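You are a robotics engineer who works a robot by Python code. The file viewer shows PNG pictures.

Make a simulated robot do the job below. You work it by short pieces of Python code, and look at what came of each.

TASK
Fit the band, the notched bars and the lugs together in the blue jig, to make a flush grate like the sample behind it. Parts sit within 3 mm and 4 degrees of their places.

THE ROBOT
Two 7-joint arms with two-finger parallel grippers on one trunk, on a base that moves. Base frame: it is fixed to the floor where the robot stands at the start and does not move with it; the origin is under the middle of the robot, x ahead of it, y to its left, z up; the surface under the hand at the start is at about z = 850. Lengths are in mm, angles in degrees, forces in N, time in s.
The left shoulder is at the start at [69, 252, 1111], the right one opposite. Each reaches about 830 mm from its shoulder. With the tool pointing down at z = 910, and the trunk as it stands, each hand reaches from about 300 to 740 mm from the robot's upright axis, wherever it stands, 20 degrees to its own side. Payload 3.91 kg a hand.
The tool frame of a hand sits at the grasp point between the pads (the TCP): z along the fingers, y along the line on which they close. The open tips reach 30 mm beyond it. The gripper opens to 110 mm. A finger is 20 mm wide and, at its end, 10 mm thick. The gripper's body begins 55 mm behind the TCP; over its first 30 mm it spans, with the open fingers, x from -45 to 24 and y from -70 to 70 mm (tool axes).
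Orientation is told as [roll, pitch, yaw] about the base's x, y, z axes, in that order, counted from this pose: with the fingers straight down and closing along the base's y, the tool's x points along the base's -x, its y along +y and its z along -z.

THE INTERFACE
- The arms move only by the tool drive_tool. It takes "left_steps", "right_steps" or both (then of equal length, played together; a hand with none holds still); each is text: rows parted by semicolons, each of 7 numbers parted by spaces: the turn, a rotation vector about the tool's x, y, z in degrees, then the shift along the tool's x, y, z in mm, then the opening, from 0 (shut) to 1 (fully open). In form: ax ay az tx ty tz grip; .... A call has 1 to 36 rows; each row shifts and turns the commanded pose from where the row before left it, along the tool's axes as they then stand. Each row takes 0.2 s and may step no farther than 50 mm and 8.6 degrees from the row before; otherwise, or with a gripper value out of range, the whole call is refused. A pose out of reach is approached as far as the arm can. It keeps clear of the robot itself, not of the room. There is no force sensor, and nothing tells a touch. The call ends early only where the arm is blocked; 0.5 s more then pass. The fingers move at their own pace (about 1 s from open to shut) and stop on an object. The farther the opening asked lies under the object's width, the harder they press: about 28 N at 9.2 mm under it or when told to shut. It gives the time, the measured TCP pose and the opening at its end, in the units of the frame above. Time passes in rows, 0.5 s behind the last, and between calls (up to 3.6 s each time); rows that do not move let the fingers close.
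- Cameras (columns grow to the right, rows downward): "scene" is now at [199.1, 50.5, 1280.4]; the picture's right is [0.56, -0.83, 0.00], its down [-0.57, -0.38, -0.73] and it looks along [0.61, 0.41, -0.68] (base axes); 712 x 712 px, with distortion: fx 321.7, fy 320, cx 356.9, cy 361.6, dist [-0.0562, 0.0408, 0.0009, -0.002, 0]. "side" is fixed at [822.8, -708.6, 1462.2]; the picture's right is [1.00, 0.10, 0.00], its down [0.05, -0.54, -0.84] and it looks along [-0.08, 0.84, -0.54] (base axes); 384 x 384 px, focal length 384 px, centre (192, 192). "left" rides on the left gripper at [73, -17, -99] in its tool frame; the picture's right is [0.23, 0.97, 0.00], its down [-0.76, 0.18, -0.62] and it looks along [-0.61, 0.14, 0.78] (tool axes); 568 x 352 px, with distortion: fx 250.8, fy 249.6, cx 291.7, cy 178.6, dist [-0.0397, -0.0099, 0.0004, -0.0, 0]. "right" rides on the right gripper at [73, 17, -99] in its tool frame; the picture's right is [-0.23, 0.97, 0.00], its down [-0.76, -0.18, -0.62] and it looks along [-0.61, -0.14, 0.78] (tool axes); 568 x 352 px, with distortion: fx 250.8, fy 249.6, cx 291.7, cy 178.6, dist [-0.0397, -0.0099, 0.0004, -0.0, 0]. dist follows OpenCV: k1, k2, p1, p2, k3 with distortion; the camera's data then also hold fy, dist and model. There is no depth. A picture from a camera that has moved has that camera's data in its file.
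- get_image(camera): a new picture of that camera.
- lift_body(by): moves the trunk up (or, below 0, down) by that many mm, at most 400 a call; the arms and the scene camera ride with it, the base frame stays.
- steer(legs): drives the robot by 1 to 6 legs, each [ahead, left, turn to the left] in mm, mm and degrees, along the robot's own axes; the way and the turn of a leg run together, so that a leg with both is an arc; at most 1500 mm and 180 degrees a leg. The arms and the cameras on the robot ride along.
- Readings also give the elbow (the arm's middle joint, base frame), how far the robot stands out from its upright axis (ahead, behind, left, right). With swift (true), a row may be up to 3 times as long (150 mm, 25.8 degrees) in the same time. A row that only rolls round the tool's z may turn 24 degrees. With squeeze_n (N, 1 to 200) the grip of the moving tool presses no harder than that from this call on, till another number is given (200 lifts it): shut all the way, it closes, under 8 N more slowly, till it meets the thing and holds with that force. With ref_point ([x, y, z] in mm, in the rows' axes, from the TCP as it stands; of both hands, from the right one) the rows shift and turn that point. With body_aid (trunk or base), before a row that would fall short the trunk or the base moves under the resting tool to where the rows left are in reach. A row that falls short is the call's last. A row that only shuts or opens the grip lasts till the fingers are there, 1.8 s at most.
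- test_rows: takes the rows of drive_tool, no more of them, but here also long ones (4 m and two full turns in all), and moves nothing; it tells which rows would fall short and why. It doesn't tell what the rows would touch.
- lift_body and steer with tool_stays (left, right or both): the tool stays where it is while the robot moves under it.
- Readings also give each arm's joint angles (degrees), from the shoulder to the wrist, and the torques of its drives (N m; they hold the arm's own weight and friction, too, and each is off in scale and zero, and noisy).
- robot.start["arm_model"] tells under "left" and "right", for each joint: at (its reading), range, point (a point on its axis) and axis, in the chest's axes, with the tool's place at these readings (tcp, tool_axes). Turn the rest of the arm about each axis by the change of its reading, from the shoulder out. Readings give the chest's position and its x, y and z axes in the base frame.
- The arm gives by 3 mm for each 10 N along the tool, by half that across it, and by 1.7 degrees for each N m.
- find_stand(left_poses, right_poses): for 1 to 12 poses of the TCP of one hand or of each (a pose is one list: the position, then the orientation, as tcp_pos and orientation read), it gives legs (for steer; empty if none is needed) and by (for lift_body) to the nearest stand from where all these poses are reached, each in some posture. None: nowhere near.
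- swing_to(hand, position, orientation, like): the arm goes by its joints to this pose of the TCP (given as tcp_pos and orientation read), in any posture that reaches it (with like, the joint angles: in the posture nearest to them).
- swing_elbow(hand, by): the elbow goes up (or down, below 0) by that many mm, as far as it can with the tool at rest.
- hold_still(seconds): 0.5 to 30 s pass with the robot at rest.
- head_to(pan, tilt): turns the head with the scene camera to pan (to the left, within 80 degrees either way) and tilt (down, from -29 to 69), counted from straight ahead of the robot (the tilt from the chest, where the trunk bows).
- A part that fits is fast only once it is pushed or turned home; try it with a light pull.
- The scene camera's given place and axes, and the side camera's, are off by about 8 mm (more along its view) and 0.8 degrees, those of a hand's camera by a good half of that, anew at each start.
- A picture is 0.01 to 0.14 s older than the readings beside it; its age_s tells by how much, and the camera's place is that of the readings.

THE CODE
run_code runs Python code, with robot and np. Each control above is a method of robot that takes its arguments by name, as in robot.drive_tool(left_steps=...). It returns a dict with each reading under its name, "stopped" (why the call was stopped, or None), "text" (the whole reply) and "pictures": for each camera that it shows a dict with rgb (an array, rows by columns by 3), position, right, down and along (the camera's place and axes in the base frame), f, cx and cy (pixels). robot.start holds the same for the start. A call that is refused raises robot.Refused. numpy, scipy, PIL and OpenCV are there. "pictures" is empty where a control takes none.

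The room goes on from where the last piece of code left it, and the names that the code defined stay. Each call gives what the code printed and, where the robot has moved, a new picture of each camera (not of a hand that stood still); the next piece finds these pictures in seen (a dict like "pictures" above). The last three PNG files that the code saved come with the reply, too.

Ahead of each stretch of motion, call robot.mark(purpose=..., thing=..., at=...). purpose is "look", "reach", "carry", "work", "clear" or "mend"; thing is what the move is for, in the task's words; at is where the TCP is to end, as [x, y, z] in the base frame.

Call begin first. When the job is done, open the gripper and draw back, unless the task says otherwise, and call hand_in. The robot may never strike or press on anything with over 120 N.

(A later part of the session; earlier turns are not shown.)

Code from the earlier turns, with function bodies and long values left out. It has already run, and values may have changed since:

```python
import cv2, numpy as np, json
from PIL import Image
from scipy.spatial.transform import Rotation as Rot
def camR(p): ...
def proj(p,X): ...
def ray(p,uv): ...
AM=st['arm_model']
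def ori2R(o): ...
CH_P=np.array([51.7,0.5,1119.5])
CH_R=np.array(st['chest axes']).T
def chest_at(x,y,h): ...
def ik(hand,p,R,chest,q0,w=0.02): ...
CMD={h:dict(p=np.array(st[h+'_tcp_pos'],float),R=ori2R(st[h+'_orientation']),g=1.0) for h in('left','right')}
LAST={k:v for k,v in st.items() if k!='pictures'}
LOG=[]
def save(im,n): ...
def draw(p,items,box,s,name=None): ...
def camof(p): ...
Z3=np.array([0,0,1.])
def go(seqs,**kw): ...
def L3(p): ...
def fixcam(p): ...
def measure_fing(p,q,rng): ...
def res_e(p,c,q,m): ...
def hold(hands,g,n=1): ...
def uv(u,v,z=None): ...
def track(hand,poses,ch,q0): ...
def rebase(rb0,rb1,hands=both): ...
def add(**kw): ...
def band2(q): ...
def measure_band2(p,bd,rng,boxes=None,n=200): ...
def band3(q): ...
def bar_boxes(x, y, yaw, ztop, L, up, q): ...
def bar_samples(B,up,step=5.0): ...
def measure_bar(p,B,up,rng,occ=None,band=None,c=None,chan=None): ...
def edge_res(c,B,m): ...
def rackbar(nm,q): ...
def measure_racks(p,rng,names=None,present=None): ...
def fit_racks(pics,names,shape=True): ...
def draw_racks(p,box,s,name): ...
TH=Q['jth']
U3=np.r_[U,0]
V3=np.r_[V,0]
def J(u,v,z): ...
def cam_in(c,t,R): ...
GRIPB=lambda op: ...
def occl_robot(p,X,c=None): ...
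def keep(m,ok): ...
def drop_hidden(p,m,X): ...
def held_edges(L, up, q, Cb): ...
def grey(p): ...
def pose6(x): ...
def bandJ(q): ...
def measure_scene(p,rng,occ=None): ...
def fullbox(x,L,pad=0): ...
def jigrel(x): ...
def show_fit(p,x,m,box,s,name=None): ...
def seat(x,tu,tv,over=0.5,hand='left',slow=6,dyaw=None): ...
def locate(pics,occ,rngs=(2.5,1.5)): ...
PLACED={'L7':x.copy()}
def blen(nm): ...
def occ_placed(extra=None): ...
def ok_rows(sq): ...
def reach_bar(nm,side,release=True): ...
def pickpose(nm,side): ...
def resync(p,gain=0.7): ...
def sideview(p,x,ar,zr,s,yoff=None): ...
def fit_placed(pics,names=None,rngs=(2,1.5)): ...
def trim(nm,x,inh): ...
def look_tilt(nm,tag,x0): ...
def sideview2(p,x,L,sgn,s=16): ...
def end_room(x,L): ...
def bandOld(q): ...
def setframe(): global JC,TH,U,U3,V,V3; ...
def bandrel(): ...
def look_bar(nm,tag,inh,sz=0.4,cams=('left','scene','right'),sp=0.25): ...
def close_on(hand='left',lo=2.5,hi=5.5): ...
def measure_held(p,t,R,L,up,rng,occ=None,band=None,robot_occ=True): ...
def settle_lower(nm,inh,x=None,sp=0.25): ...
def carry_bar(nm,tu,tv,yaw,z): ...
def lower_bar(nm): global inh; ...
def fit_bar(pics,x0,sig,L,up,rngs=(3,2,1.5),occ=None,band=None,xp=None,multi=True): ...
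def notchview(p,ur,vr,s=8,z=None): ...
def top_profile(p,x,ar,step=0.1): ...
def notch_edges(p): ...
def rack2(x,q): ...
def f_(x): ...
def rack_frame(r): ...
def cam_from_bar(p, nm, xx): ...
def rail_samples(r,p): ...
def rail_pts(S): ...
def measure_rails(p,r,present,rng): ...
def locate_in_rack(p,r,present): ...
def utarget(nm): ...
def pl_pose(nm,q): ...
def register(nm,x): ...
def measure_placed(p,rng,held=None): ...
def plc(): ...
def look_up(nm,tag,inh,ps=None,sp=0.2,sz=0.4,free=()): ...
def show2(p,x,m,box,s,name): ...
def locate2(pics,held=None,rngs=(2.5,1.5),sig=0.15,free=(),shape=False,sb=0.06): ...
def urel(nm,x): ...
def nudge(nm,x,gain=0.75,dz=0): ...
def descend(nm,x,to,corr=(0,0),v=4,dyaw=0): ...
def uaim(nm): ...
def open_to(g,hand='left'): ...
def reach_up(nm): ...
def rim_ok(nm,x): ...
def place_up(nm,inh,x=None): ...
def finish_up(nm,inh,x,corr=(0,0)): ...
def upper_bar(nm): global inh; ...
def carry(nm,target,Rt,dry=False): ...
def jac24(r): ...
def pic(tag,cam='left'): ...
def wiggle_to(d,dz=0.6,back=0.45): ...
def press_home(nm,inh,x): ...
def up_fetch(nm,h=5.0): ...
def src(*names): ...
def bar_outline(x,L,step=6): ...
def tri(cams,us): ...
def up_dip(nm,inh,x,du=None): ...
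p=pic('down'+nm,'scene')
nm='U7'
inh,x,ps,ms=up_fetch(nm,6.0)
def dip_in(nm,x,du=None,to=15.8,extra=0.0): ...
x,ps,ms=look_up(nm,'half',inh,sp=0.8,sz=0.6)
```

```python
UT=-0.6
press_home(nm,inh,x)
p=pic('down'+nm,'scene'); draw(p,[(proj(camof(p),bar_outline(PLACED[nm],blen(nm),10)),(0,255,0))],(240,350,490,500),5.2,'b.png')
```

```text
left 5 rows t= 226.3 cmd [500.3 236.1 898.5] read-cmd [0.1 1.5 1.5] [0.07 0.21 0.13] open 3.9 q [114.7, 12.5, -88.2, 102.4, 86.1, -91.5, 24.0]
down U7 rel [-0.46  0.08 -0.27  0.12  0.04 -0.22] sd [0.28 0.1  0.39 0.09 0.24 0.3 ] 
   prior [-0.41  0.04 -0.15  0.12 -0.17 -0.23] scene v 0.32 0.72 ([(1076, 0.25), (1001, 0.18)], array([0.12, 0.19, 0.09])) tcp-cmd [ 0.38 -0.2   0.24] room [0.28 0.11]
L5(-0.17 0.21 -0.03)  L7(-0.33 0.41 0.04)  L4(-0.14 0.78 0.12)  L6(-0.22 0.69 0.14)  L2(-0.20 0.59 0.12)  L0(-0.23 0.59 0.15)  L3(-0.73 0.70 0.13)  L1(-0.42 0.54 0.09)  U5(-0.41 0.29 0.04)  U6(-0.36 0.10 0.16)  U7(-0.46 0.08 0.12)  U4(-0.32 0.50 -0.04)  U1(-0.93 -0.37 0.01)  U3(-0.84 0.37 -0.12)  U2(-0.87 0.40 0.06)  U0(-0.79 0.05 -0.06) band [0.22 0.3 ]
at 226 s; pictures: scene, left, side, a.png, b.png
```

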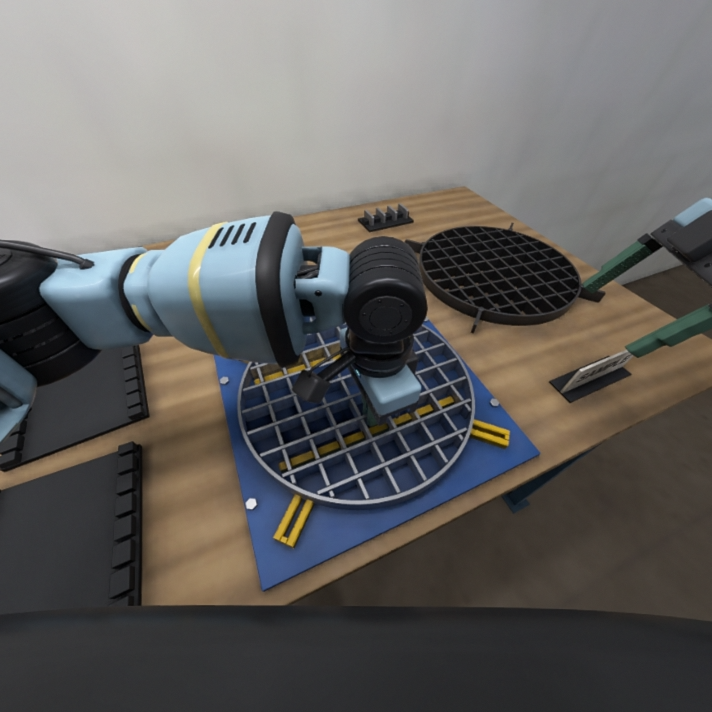

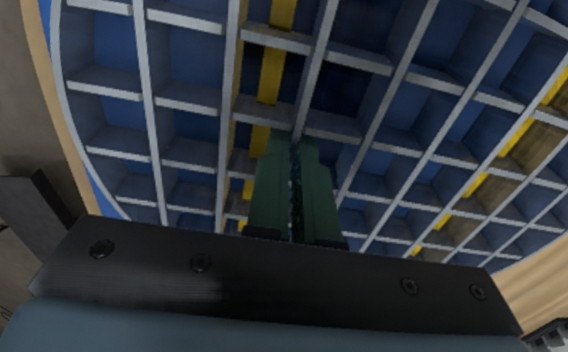

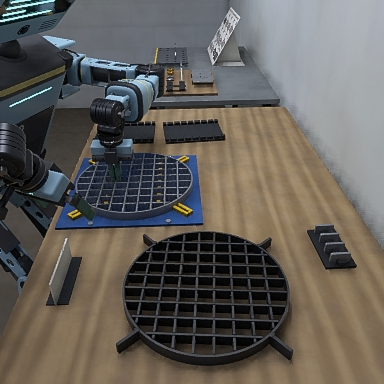

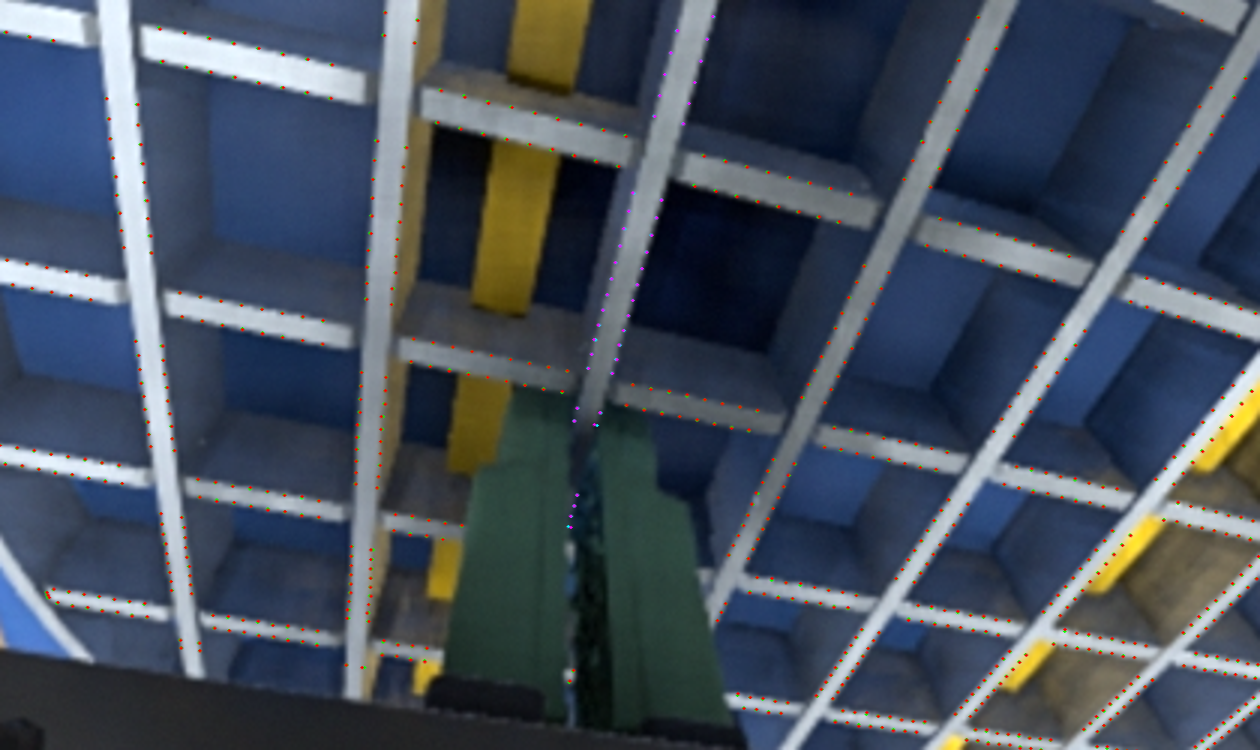

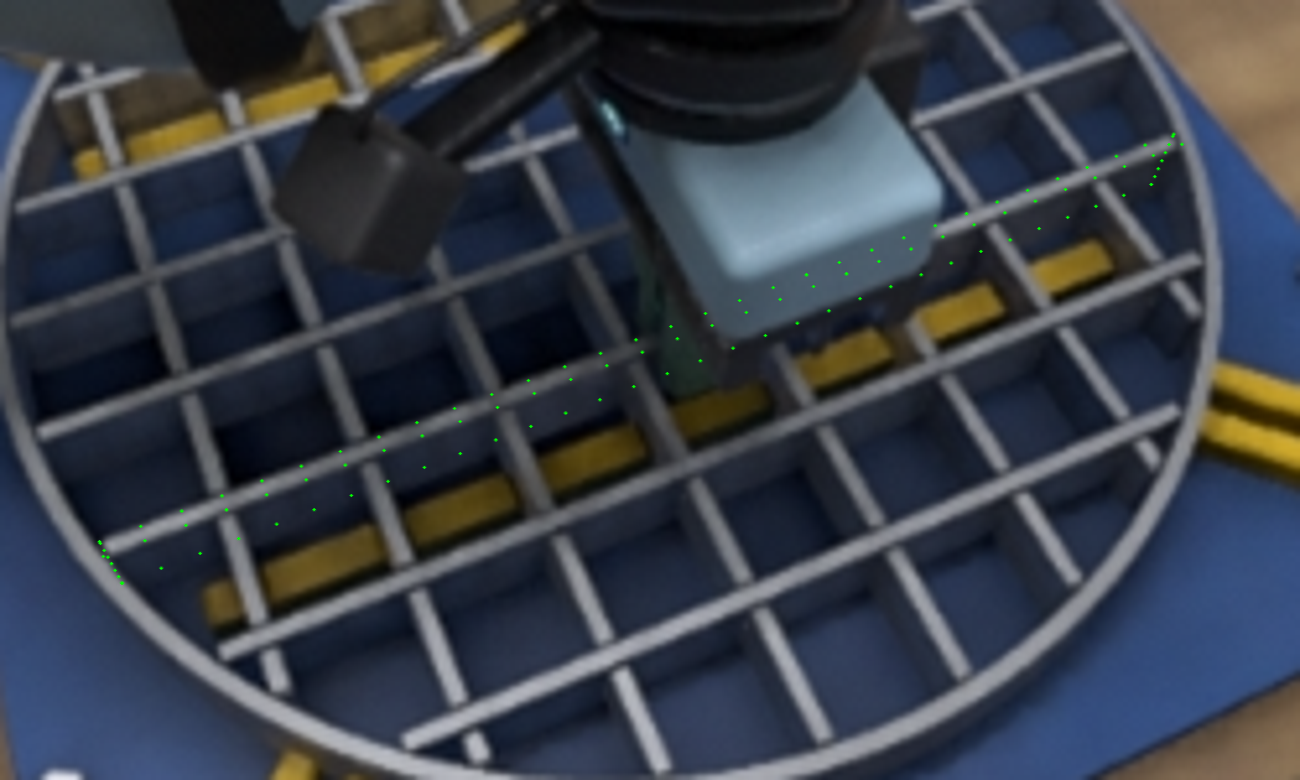

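```python
C0=np.array([1080,10,875.])
rows=[]
for i,p in enumerate(LOG):
    try:
        q=dict(p); fixcam(q); c=camof(q)
    except Exception as e: print(i,e); continue
    Y=(C0-c['position'])@camR(c).T
    if Y[2]<=0 or (Y[0]**2+Y[1]**2)>2.0*Y[2]**2: continue
    u=proj(c,C0); h,w=p['rgb'].shape[:2]
    if 15<u[0]<w-15 and 10<u[1]<h-10: rows.append((i,p['cam'],p.get('tag'),u.round(0),round(np.linalg.norm(Y)),c['position'].round(0)))
seen_=set()
for r in rows:
    key=(r[1],tuple((r[5]/25).round()))
    if key in seen_: continue
    seen_.add(key); print(r)
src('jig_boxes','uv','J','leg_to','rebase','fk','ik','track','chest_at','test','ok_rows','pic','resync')
```

```text
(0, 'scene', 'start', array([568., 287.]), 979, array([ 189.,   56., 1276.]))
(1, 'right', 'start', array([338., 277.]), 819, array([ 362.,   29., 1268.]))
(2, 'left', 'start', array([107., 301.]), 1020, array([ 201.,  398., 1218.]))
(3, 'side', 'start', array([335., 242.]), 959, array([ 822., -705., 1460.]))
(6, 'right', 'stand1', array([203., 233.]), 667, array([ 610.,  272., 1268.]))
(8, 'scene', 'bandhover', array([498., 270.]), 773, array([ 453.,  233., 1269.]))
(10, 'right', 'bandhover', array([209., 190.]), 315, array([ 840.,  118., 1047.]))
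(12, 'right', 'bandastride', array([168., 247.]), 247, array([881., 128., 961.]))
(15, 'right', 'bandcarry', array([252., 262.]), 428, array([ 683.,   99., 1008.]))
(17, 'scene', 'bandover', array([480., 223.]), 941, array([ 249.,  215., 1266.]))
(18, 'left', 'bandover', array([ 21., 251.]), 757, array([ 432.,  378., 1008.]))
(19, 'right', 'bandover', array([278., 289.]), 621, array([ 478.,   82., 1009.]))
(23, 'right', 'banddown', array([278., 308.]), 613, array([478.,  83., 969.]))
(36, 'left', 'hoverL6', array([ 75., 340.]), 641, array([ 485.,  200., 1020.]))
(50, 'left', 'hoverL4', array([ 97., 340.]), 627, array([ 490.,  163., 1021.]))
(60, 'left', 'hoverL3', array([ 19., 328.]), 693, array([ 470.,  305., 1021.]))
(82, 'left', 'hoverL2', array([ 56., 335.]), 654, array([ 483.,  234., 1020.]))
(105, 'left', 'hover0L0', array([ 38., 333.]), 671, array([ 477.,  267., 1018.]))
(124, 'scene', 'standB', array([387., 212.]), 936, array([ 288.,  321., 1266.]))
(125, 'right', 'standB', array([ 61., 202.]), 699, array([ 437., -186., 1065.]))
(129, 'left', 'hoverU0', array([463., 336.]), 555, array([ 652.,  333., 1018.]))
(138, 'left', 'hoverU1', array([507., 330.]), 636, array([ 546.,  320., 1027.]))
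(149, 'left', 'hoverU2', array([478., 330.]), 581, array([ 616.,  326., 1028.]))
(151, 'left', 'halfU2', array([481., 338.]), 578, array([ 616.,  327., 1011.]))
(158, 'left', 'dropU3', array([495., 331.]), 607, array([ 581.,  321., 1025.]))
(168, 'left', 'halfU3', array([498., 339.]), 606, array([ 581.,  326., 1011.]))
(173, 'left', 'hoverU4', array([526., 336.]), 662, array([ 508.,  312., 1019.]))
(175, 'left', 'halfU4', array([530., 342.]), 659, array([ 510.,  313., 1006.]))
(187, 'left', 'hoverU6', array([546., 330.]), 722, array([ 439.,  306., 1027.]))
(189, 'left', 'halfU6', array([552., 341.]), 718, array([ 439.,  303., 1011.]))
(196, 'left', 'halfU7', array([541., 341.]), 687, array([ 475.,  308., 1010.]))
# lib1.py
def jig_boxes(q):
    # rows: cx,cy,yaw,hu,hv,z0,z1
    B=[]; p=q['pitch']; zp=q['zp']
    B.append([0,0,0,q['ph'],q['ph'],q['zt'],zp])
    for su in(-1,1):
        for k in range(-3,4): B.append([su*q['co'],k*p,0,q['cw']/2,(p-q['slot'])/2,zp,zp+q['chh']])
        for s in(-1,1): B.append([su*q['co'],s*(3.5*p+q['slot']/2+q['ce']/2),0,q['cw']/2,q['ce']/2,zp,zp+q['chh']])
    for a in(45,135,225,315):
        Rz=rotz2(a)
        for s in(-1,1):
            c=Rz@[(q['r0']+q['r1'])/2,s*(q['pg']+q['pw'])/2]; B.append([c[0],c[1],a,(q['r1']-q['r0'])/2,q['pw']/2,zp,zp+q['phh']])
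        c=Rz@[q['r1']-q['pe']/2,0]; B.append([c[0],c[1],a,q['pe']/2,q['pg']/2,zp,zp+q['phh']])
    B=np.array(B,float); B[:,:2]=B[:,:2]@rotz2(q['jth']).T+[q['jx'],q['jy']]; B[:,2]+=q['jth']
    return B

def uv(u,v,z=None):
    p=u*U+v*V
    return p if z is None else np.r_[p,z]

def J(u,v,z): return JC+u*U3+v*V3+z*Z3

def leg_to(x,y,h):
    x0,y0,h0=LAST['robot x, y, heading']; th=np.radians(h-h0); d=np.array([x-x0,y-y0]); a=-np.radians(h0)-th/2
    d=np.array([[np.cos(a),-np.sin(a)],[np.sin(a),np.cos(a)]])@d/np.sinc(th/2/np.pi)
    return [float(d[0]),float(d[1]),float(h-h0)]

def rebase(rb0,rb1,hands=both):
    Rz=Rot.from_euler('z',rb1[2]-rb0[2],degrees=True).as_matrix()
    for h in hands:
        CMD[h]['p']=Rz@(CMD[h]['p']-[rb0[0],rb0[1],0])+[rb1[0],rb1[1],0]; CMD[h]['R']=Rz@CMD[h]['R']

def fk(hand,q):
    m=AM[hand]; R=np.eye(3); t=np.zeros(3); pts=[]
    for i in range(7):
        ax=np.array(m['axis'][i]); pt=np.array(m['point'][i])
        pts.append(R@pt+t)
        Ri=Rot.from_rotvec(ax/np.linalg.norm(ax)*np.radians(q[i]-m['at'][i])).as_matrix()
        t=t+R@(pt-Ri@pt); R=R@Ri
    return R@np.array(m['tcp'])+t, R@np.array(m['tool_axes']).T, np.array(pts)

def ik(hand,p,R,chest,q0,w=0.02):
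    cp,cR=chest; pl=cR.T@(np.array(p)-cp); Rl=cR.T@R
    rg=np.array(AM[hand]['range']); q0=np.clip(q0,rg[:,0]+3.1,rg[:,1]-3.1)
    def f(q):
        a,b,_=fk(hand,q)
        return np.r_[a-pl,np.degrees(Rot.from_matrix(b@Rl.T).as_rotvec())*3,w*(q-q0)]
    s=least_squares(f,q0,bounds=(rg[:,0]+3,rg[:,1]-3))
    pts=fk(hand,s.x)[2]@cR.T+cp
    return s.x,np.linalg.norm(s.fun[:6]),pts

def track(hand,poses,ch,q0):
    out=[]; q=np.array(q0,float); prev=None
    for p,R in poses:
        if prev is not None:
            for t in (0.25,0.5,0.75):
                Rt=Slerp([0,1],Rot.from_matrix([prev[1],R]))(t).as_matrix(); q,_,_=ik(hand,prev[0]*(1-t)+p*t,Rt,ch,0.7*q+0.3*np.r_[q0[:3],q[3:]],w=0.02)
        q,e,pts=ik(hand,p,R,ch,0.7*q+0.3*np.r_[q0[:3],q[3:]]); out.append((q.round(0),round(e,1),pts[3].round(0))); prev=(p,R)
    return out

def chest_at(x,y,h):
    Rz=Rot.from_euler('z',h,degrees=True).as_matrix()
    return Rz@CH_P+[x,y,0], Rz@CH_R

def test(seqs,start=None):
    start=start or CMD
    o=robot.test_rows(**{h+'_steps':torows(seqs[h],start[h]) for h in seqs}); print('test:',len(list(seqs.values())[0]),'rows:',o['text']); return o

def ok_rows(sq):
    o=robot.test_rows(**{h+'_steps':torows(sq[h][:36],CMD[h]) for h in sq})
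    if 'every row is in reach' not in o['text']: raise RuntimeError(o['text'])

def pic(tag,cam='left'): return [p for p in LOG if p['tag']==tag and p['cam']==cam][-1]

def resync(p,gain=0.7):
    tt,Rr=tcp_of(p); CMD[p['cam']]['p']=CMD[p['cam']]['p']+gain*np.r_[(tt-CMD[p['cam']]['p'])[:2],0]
at 226 s; pictures: none, as the robot has not moved
```

```python
def tile(items,name,cols=2):
    ims=[Image.fromarray(i) for i in items]; w=max(i.width for i in ims); h=max(i.height for i in ims)
    T=Image.new('RGB',(w*cols,h*((len(ims)+cols-1)//cols)))
    for k,i in enumerate(ims): T.paste(i,((k%cols)*w,(k//cols)*h))
    T.save(name)
def around(p,X,hw,hh,s,items=(),gain=1.0):
    u=proj(camof(p),np.array(X,float)); b=(int(u[0]-hw),int(u[1]-hh),int(u[0]-hw)+2*hw,int(u[1]-hh)+2*hh)
    q=dict(p); q['rgb']=np.clip(p['rgb']*gain,0,255).astype(np.uint8); return draw(q,list(items),b,s),b
for i in(10,12,15,8,19): fixcam(LOG[i])
im,b=around(LOG[12],C0,100,65,7,gain=1.2); save(im,'a.png'); print(b)
im,b=around(LOG[10],C0,85,55,8,gain=1.2); save(im,'b.png'); print(b)
tile([around(LOG[15],C0,60,40,6,gain=1.2)[0],around(LOG[8],C0,45,30,8)[0],around(LOG[3],C0,45,30,8)[0],around(LOG[6],C0,45,30,8)[0]],'c.png')
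```

```text
(68, 181, 268, 311)
(123, 134, 293, 244)
at 226 s; pictures: a.png, b.png, c.png
```

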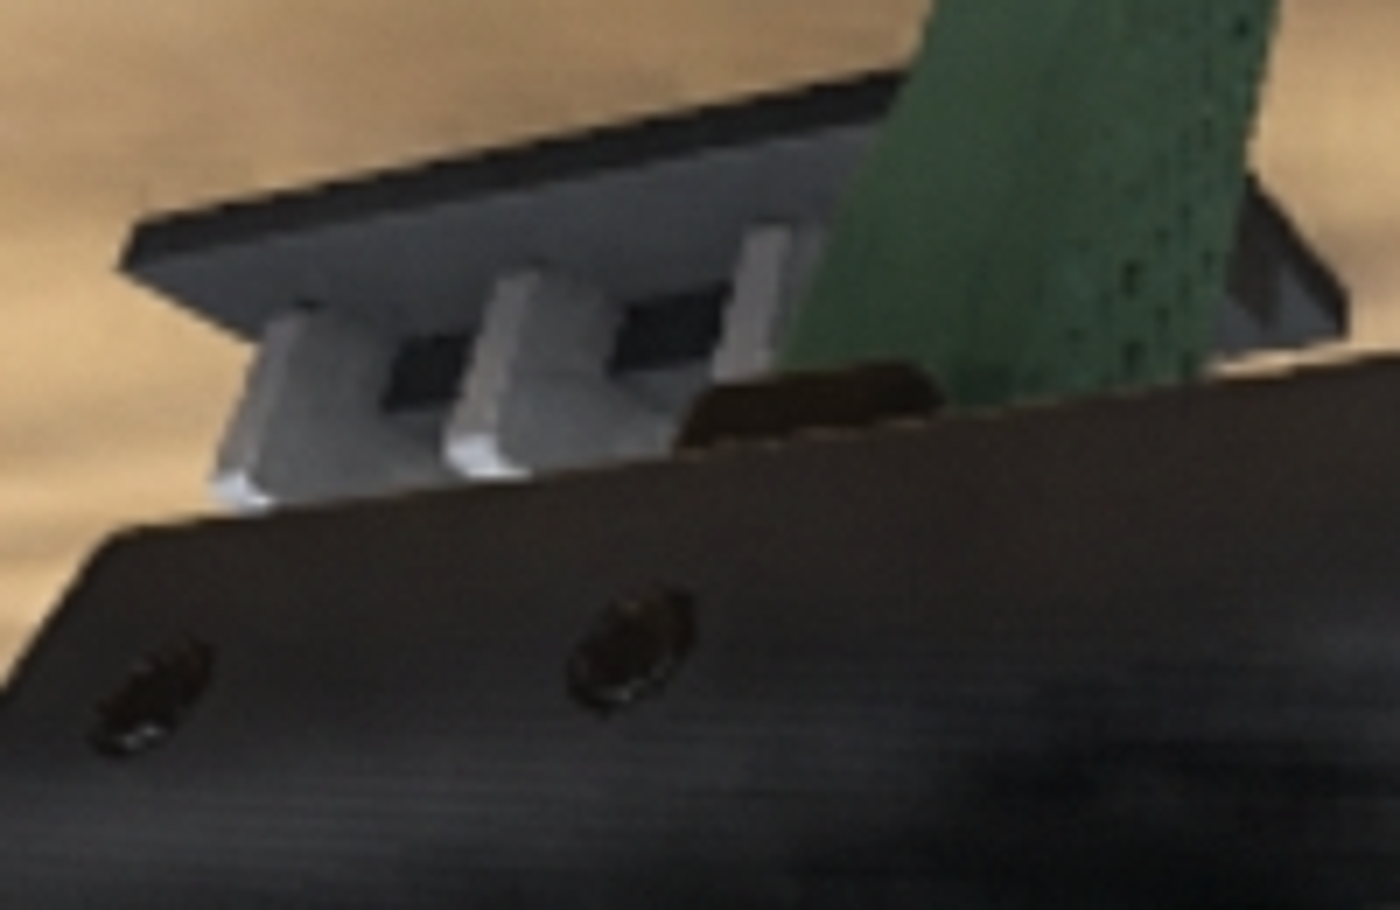

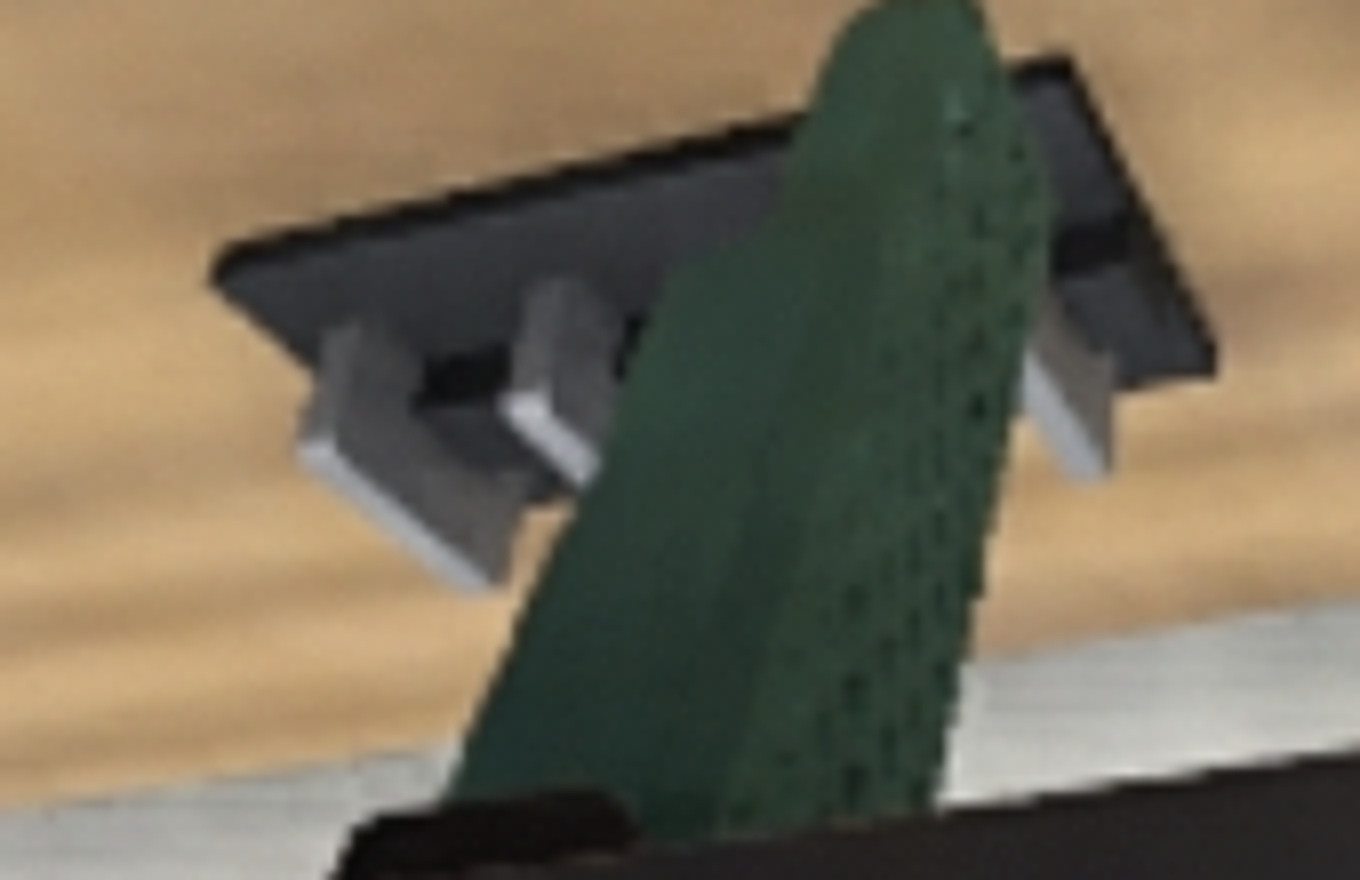

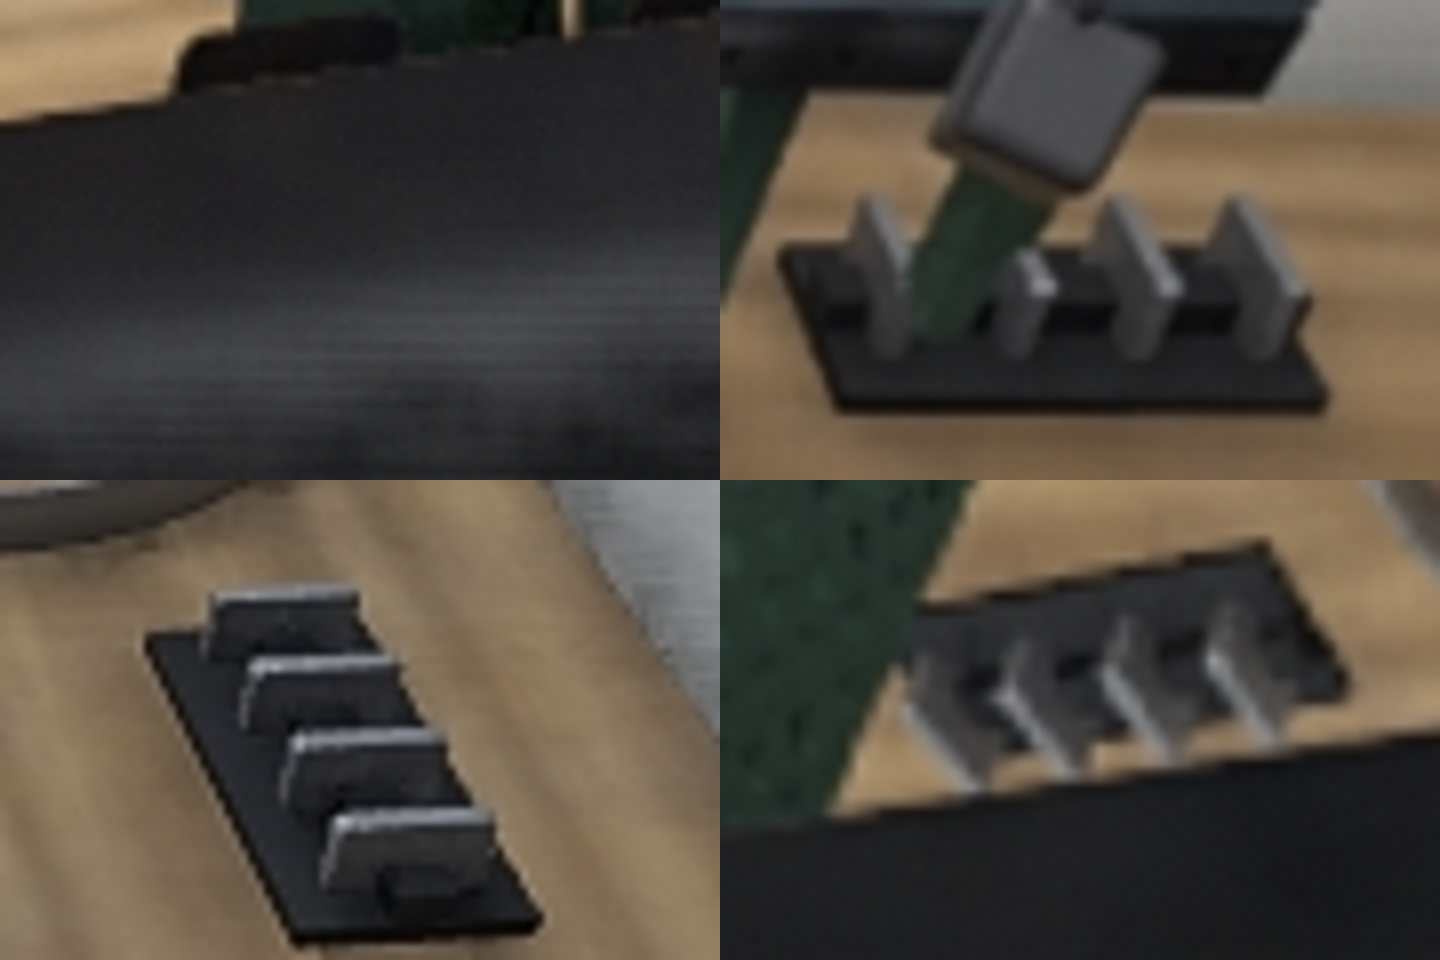

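```python
def org(i,hw,hh): u=proj(camof(LOG[i]),C0); return np.array([int(u[0]-hw),int(u[1]-hh)])
px=lambda o,s,X:o+(np.array(X,float)+0.5)/s-0.5
o10,o12,o8,o3,o6=org(10,85,55),org(12,100,65),org(8,45,30),org(3,45,30),org(6,45,30)
obs={ ('n',3):{10:px(o10,8,(316,448)),12:px(o12,7,(232,482)),8:px(o8,8,(1296-720,290)),3:px(o3,8,(336,818-480)),6:px(o6,8,(912-720,703-480))},
      ('f',3):{10:px(o10,8,(486,586)),8:px(o8,8,(1238-720,198)),3:px(o3,8,(494,815-480)),6:px(o6,8,(972-720,793-480))},
      ('n',2):{10:px(o10,8,(519,402)),12:px(o12,7,(470,440)),8:px(o8,8,(1170-720,290)),3:px(o3,8,(292,739-480)),6:px(o6,8,(1010-720,690-480))},
      ('f',2):{8:px(o8,8,(1116-720,198)),3:px(o3,8,(444,735-480)),6:px(o6,8,(1072-720,778-480))},
      ('n',1):{8:px(o8,8,(1043-720,290)),3:px(o3,8,(251,665-480)),6:px(o6,8,(1113-720,673-480))},
      ('n',0):{3:px(o3,8,(213,595-480)),6:px(o6,8,(1216-720,655-480))},
      ('f',0):{10:px(o10,8,(1098,476)),8:px(o8,8,(872-720,198)),3:px(o3,8,(357,591-480)),6:px(o6,8,(1274-720,745-480))},
      ('pl','nr'):{10:px(o10,8,(210,282)),12:px(o12,7,(118,268)),8:px(o8,8,(1331-720,395)),3:px(o3,8,(292,930-480))},
      ('pl','fl'):{10:px(o10,8,(1215,378)),12:px(o12,7,(1345,335)),8:px(o8,8,(778-720,247)),6:px(o6,8,(1350-720,697-480))}}
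for k,d in obs.items():
    X,r=tri([camof(LOG[i]) for i in d],list(d.values())); print(k,X.round(1),(round(X@U3,1),round(X@V3,1)),np.array(r).round(1).tolist())
```

```text
('n', 3) [1060.4  -36.7  881.4] (np.float64(1045.3), np.float64(-181.5)) [[-0.1, -0.7], [-0.5, -0.0], [-0.6, 0.1], [-0.1, 0.1], [-0.3, 0.6]]
('f', 3) [1103.8  -31.5  881. ] (np.float64(1089.1), np.float64(-182.3)) [[-0.6, 0.3], [0.2, 0.0], [-0.3, 0.2], [0.6, 0.1]]
('n', 2) [1054.8   -3.8  881.5] (np.float64(1044.3), np.float64(-148.2)) [[0.6, -0.4], [-0.7, 0.8], [-0.3, 0.0], [0.0, 0.1], [-0.3, 0.1]]
('f', 2) [1098.2    2.3  881.1] (np.float64(1088.1), np.float64(-148.1)) [[0.2, -0.1], [-0.1, 0.1], [0.2, -0.0]]
('n', 1) [1049.4   29.8  881.5] (np.float64(1043.5), np.float64(-114.2)) [[-0.3, -0.0], [0.0, -0.0], [-0.3, -0.1]]
('n', 0) [1044.    63.3  881.5] (np.float64(1042.8), np.float64(-80.3)) [[0.0, -0.1], [-0.0, -0.1]]
('f', 0) [1087.8   69.6  880.6] (np.float64(1087.1), np.float64(-80.0)) [[-0.5, -0.2], [-0.0, -0.3], [-0.1, 0.0], [0.2, -0.1]]
('pl', 'nr') [1050.7  -54.6  856.9] (np.float64(1033.3), np.float64(-197.9)) [[-0.4, -0.5], [-0.6, -0.3], [-0.2, 0.2], [0.5, -0.4]]
('pl', 'fl') [1096.5   87.3  857. ] (np.float64(1098.1), np.float64(-63.6)) [[0.1, -1.0], [0.3, 0.1], [0.5, -0.2], [0.2, 0.2]]
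at 226 s; pictures: none, as the robot has not moved
```

```python
LYAW=9.2; LC=np.array([1073.9,16.1]); LA=np.array([np.cos(np.radians(LYAW)),np.sin(np.radians(LYAW))]); LB=np.array([-LA[1],LA[0]])
LUG={k:LC+(1.5-k)*33.9*LB for k in range(4)}; print(LUG)
print(AM['right']['range'],AM['right']['point'],AM['right']['at'],AM['right']['tcp'],CH_P,CH_R)
def endof(legs):
    x,y,h=LAST['robot x, y, heading']
    for a,b,t in legs:
        th=np.radians(t); ang=np.radians(h)+th/2; d=np.array([[np.cos(ang),-np.sin(ang)],[np.sin(ang),np.cos(ang)]])@[a,b]*np.sinc(th/2/np.pi); x+=d[0]; y+=d[1]; h+=t
    return np.round([x,y,h,x*U3[0]+y*U3[1],x*V3[0]+y*V3[1],h-TH],1)
for pit in(0,-10,-15,-20,-25,-30,-35):
    o=robot.find_stand(right_poses=[[*map(float,LUG[k]),892,0,pit,LYAW] for k in(0,3)])
    print(pit,o['text'].replace('\n',' | ')[:200], endof(o['legs']) if o.get('legs') else None)
```

```text
{0: array([1065.77,   66.3 ]), 1: array([1071.19,   32.83]), 2: array([1076.61,   -0.63]), 3: array([1082.03,  -34.1 ])}
[[-66.0, 170.0], [-23.0, 147.0], [-147.0, 147.0], [2.0, 144.0], [-164.0, 164.0], [-115.0, 115.0], [-172.0, 172.0]] [[20.0, -182.0, 0.0], [20.0, -252.0, 0.0], [86.9, -263.3, 73.3], [236.8, -261.9, 254.0], [244.0, -178.5, 313.8], [215.6, 11.4, 396.1], [242.2, 11.4, 348.0]] [137.62, 6.48, -68.42, 84.53, 107.87, -114.25, 85.48] [307.6, 11.4, 229.9] [  51.7    0.5 1119.5] [[ 0.87  0.    0.48]
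 [ 0.    1.    0.  ]
 [-0.48  0.    0.87]]
0 legs: [[300.0, -225.0, 0.0], [0.0, 0.0, 60.0]] | by: 100.0 [315.2  73.1  43.8 322.3  29.3  35.9]
-10 legs: [[300.0, -225.0, 0.0], [0.0, 0.0, 60.0]] | by: 100.0 [315.2  73.1  43.8 322.3  29.3  35.9]
-15 legs: [[300.0, -225.0, 0.0], [0.0, 0.0, 60.0]] | by: 100.0 [315.2  73.1  43.8 322.3  29.3  35.9]
-20 legs: [[300.0, -225.0, 0.0], [0.0, 0.0, 60.0]] | by: 100.0 [315.2  73.1  43.8 322.3  29.3  35.9]
-25 legs: [[300.0, -225.0, 0.0], [0.0, 0.0, 60.0]] | by: 100.0 [315.2  73.1  43.8 322.3  29.3  35.9]
-30 legs: [[300.0, -225.0, 0.0], [0.0, 0.0, 60.0]] | by: 100.0 [315.2  73.1  43.8 322.3  29.3  35.9]
-35 legs: [[300.0, -225.0, 0.0], [0.0, 0.0, 60.0]] | by: 100.0 [315.2  73.1  43.8 322.3  29.3  35.9]
at 226 s; pictures: scene, side
```

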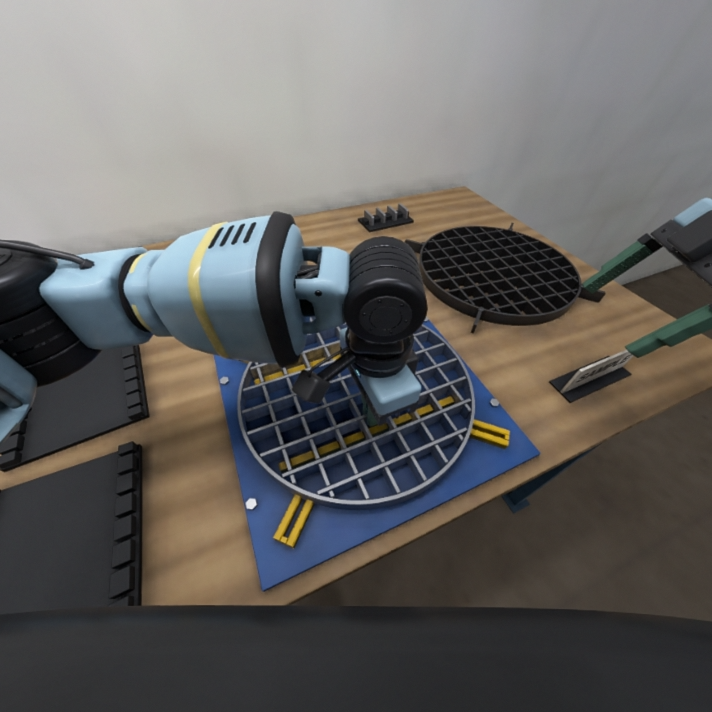

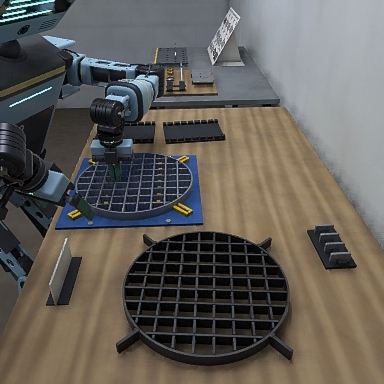

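```python
sides=[(i,p['tag'],p['read'].get('robot x, y, heading')) for i,p in enumerate(LOG) if p['cam']=='side']; print(sides)
ims=[]
for i in (sides[0][0],[s[0] for s in sides if s[2] and s[2][0]>240][1],sides[-1][0]):
    p=LOG[i]; c=camof(p); x,y,h=p['read']['robot x, y, heading']; a=np.array([np.cos(np.radians(h)),np.sin(np.radians(h)),0]); b=np.array([-a[1],a[0],0]); o=np.array([x,y,0])
    it=[(proj(c,np.array([o+z*Z3 for z in range(300,1300,20)])),(255,0,0)),(proj(c,np.array([o+850*Z3+t*a for t in range(-200,201,20)])),(0,255,0)),(proj(c,np.array([o+850*Z3+t*b for t in range(-200,201,20)])),(255,255,0))]
    q=dict(p); q['rgb']=np.clip(255*(p['rgb']/255.)**0.6,0,255).astype(np.uint8)
    ims.append(draw(q,it,(0,0,130,330),3.8))
tile(ims,'a.png',3)
```

```text
[(3, 'start', [-1.0, -0.7, 0.1]), (7, 'stand1', [256.3, 196.9, 7.4]), (16, 'bandcarry', [256.5, 197.1, 7.4]), (20, 'bandover', [53.1, 176.7, 7.6]), (24, 'banddown', [52.6, 176.7, 7.6]), (28, 'astrideL7', [52.7, 176.7, 7.6]), (66, 'downL3', [52.6, 176.8, 7.6]), (78, 'missL2', [52.7, 176.7, 7.6]), (126, 'standB', [89.7, 372.5, -16.2]), (157, 'dropU3', [89.9, 372.9, -16.2]), (162, 'reU3', [89.9, 372.9, -16.2]), (165, 'reU3b', [89.9, 372.9, -16.2])]
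at 226 s; pictures: a.png
```

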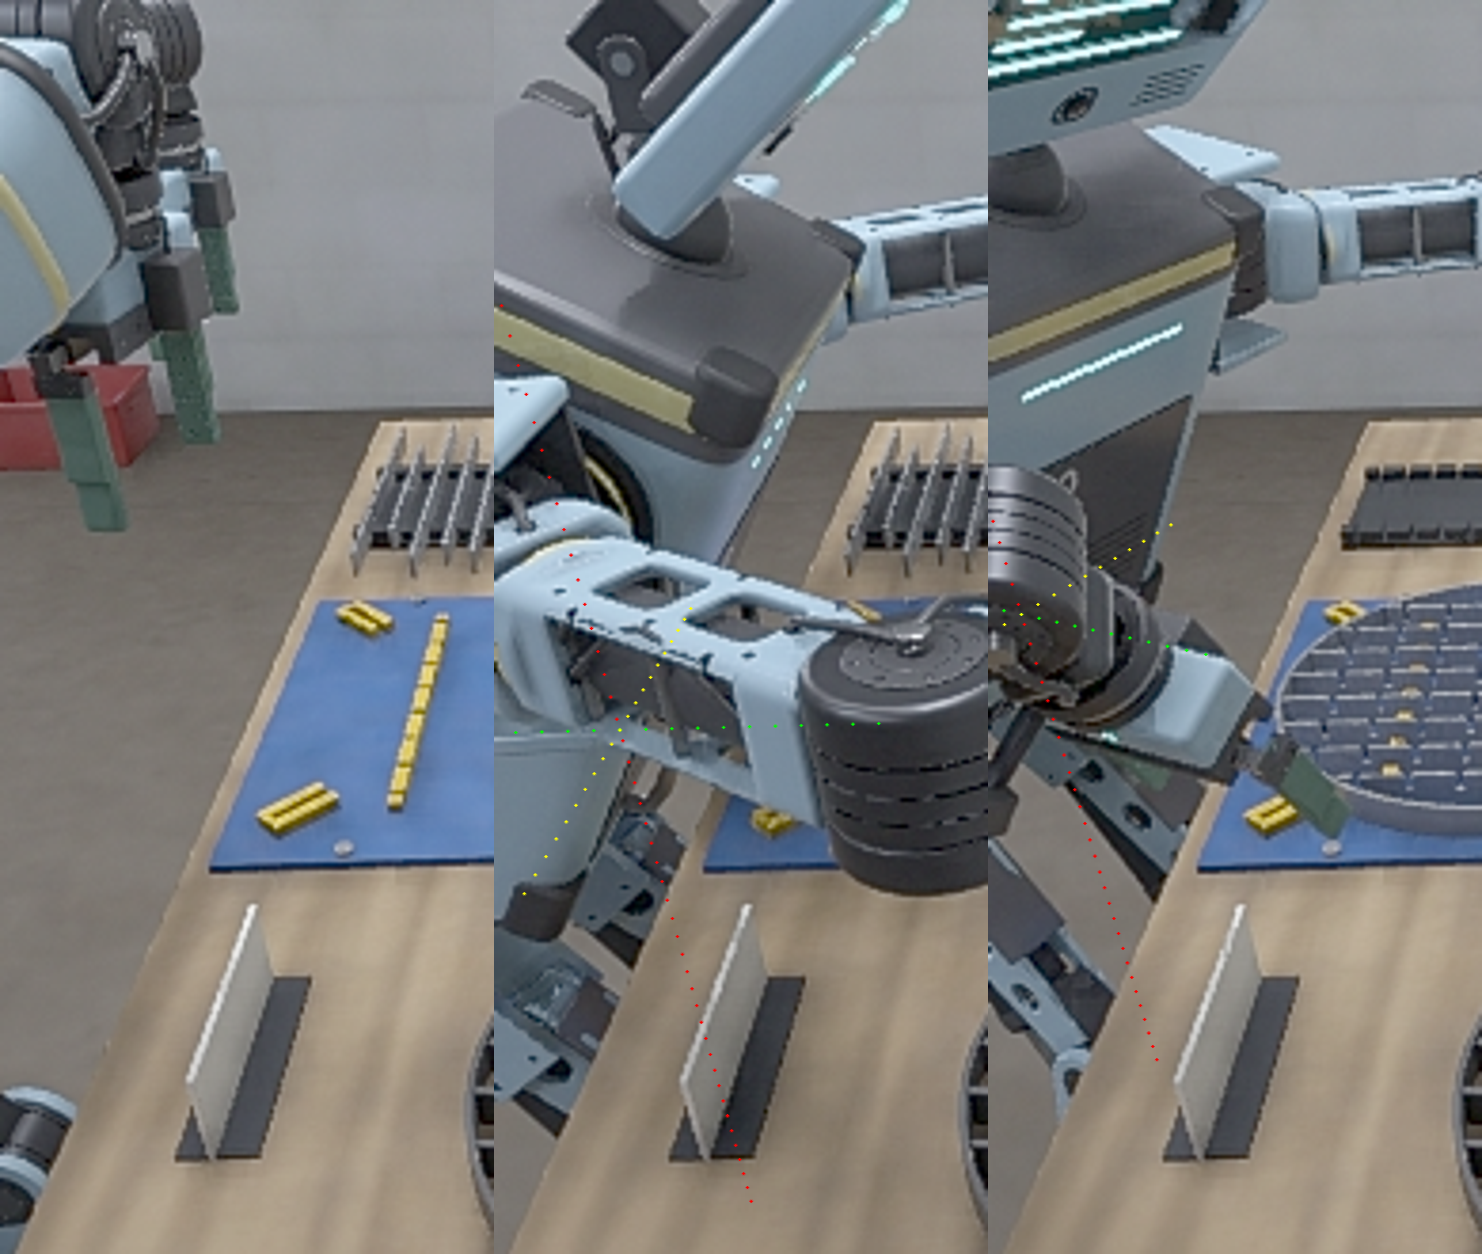

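```python
def chestcam(p,mirror=False):
    c=dict(camof(p)); cp=np.array(p['read']['chest position']); cR=np.array(p['read']['chest axes']).T
    return c,cp,cR
def ray_chest(p,u,mirror=False):
    c,cp,cR=chestcam(p); d=ray(c,np.array([u],float))[0]; d/=np.linalg.norm(d); o=cR.T@(c['position']-cp); d=cR.T@d
    if mirror: o=o*[1,-1,1]; d=d*[1,-1,1]
    return o,d
def tri_rays(rs):
    A=np.zeros((3,3)); b=np.zeros(3)
    for o,d in rs: M=np.eye(3)-np.outer(d,d); A+=M; b+=M@o
    X=np.linalg.solve(A,b); return X,[round(np.linalg.norm(np.cross(X-o,d)),1) for o,d in rs]
pm,pr=LOG[16],LOG[165]
f=lambda X,k:(np.array([X[0]-494*k,X[1]])+0.5)/3.8-0.5
bot=tri_rays([ray_chest(pm,f((566,922),1)),ray_chest(pr,f((1156,598),2),True)]); top=tri_rays([ray_chest(pm,f((760,375),1)),ray_chest(pm,f((858,238),1),True),ray_chest(pr,f((1255,200),2),True)])
for X,r in(bot,top): print(X.round(0),r,'robot frame',(CH_R@X+CH_P).round(0))
ims=[]
for p,b in((LOG[7],(0,150,110,330)),(pm,(0,150,110,330)),(pr,(0,100,110,280))):
    q=dict(p); q['rgb']=np.clip(255*(p['rgb']/255.)**0.6,0,255).astype(np.uint8); ims.append(draw(q,[],b,4.6))
tile(ims,'a.png',3)
print([ (p['tag'],p['read'].get('chest position'),p['read'].get('trunk travel left (down, up)')) for p in (LOG[3],LOG[7],pm,pr)])
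```

```text
[ 114. -158. -315.] [np.float64(0.7), np.float64(0.7)] robot frame [  -1. -157.  789.]
[ 104. -156.  130.] [np.float64(0.8), np.float64(2.5), np.float64(1.9)] robot frame [ 206. -156. 1183.]
[('start', [51.7, 0.5, 1119.5], [-375.0, 139.0]), ('stand1', [306.2, 203.3, 1119.9], [-375.0, 139.0]), ('bandcarry', [306.3, 204.2, 1118.8], [-375.0, 139.0]), ('reU3b', [141.3, 355.9, 1121.0], [-374.0, 140.0])]
at 226 s; pictures: a.png
```

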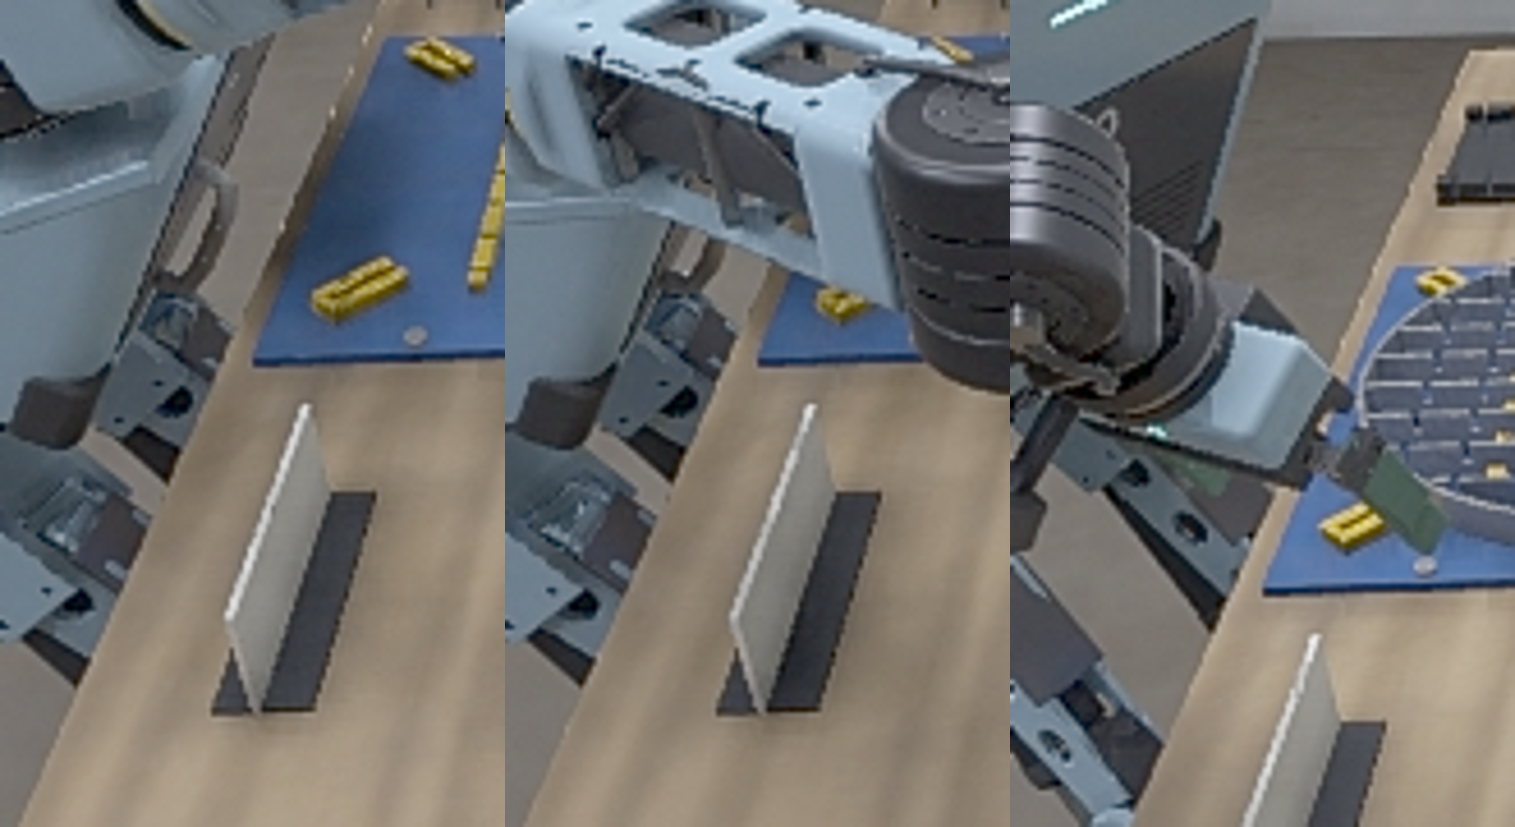

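```python
RP=193.4
def pocket(a,r=RP,z=0.): t=np.radians(a); return J(r*np.cos(t),r*np.sin(t),z)
def chest_dist(P,ch):
    X=(P-ch[0])@ch[1]; lo=np.array([-150,-165,-320]); hi=np.array([118,165,140]); return np.linalg.norm(np.maximum(0,np.maximum(lo-X,X-hi)),axis=-1)
def stand_eval(u,v,h,lift,targets,hand='right',verbose=False):
    x,y=uv(u,v); cp,cR=chest_at(x,y,h+TH); ch=(cp+[0,0,lift],cR); out=[]
    for name,p,yaw in targets:
        q0=np.array([112,50,-84,90,87,-92,0.]); q,e,pts=ik(hand,p,ori2R([0,0,yaw]),ch,q0,w=0.02)
        for _ in range(2): q,e,pts=ik(hand,p,ori2R([0,0,yaw]),ch,np.r_[112,q[1],-84,q[3:]],w=0.03)
        fa=np.array([pts[3]*(1-t)+pts[5]*t for t in np.linspace(0,1,6)])
        out.append('%s e%.0f j2 %.0f j4 %.0f j6 %.0f j7 %.0f d%.0f'%(name,e,q[1],q[3],q[5],q[6],chest_dist(fa,ch).min()))
        if verbose: print(name,q.round(0),round(e,1),'elbow',pts[3].round(0),'wrist',pts[5].round(0))
    return out
T=[('l0',np.r_[LUG[0],893],LYAW),('l3',np.r_[LUG[3],893],LYAW),('FL',pocket(45,z=895),TH+45),('FR',pocket(-45,z=895),TH+135),('NL',pocket(135,z=895),TH+135)]
for u in(255,280):
  for h in(28,38):
    for v in(0,60,120):
        print(u,v,h,' | '.join(stand_eval(u,v,h,100,T)))
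```

```text
255 0 28 l0 e7 j2 23 j4 11 j6 -77 j7 14 d280 | l3 e2 j2 32 j4 11 j6 -78 j7 5 d303 | FL e0 j2 -2 j4 61 j6 -84 j7 46 d229 | FR e0 j2 47 j4 118 j6 -82 j7 -34 d261 | NL e0 j2 -17 j4 87 j6 -87 j7 -2 d174
255 60 28 l0 e2 j2 28 j4 11 j6 -78 j7 9 d293 | l3 e3 j2 37 j4 11 j6 -78 j7 -0 d317 | FL e0 j2 10 j4 79 j6 -85 j7 53 d254 | FR e0 j2 58 j4 125 j6 -80 j7 -38 d257 | NL e0 j2 -9 j4 102 j6 -88 j7 6 d149
255 120 28 l0 e0 j2 33 j4 11 j6 -79 j7 3 d307 | l3 e8 j2 42 j4 11 j6 -76 j7 -6 d330 | FL e0 j2 21 j4 93 j6 -85 j7 56 d268 | FR e0 j2 69 j4 130 j6 -78 j7 -44 d260 | NL e0 j2 -2 j4 116 j6 -90 j7 13 d124
255 0 38 l0 e0 j2 50 j4 43 j6 -77 j7 28 d350 | l3 e0 j2 60 j4 44 j6 -76 j7 19 d372 | FL e0 j2 15 j4 77 j6 -84 j7 56 d264 | FR e0 j2 62 j4 127 j6 -80 j7 -29 d257 | NL e0 j2 -6 j4 96 j6 -88 j7 7 d196
255 60 38 l0 e0 j2 57 j4 45 j6 -76 j7 24 d365 | l3 e0 j2 64 j4 40 j6 -75 j7 12 d380 | FL e0 j2 25 j4 92 j6 -84 j7 61 d279 | FR e0 j2 73 j4 133 j6 -77 j7 -34 d252 | NL e0 j2 0 j4 110 j6 -89 j7 14 d164
255 120 38 l0 e0 j2 62 j4 44 j6 -75 j7 18 d376 | l3 e0 j2 65 j4 31 j6 -75 j7 1 d382 | FL e0 j2 35 j4 104 j6 -84 j7 63 d279 | FR e0 j2 85 j4 137 j6 -73 j7 -42 d259 | NL e0 j2 6 j4 123 j6 -91 j7 21 d131
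280 0 28 l0 e0 j2 34 j4 35 j6 -79 j7 28 d309 | l3 e0 j2 46 j4 41 j6 -78 j7 21 d339 | FL e0 j2 -2 j4 66 j6 -85 j7 51 d230 | FR e0 j2 46 j4 122 j6 -83 j7 -29 d244 | NL e0 j2 -20 j4 87 j6 -87 j7 1 d156
280 60 28 l0 e0 j2 42 j4 41 j6 -78 j7 25 d330 | l3 e0 j2 51 j4 39 j6 -77 j7 15 d350 | FL e0 j2 10 j4 83 j6 -85 j7 57 d254 | FR e0 j2 58 j4 129 j6 -81 j7 -33 d239 | NL e0 j2 -12 j4 102 j6 -88 j7 9 d129
280 120 28 l0 e0 j2 49 j4 42 j6 -78 j7 20 d345 | l3 e0 j2 53 j4 33 j6 -77 j7 6 d356 | FL e0 j2 20 j4 97 j6 -86 j7 60 d263 | FR e0 j2 69 j4 134 j6 -78 j7 -39 d238 | NL e0 j2 -6 j4 116 j6 -90 j7 16 d105
280 0 38 l0 e0 j2 56 j4 56 j6 -76 j7 36 d363 | l3 e0 j2 67 j4 57 j6 -74 j7 26 d385 | FL e0 j2 14 j4 81 j6 -85 j7 60 d263 | FR e0 j2 61 j4 131 j6 -81 j7 -24 d235 | NL e0 j2 -10 j4 95 j6 -88 j7 9 d179
280 60 38 l0 e0 j2 63 j4 58 j6 -75 j7 31 d378 | l3 e0 j2 71 j4 54 j6 -73 j7 19 d393 | FL e0 j2 24 j4 95 j6 -85 j7 65 d273 | FR e0 j2 73 j4 137 j6 -78 j7 -29 d229 | NL e0 j2 -3 j4 110 j6 -89 j7 17 d146
280 120 38 l0 e0 j2 69 j4 57 j6 -74 j7 25 d389 | l3 e0 j2 74 j4 48 j6 -73 j7 10 d398 | FL e0 j2 34 j4 108 j6 -84 j7 67 d268 | FR e1 j2 85 j4 141 j6 -73 j7 -37 d238 | NL e0 j2 2 j4 122 j6 -91 j7 25 d114
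at 226 s; pictures: none, as the robot has not moved
```

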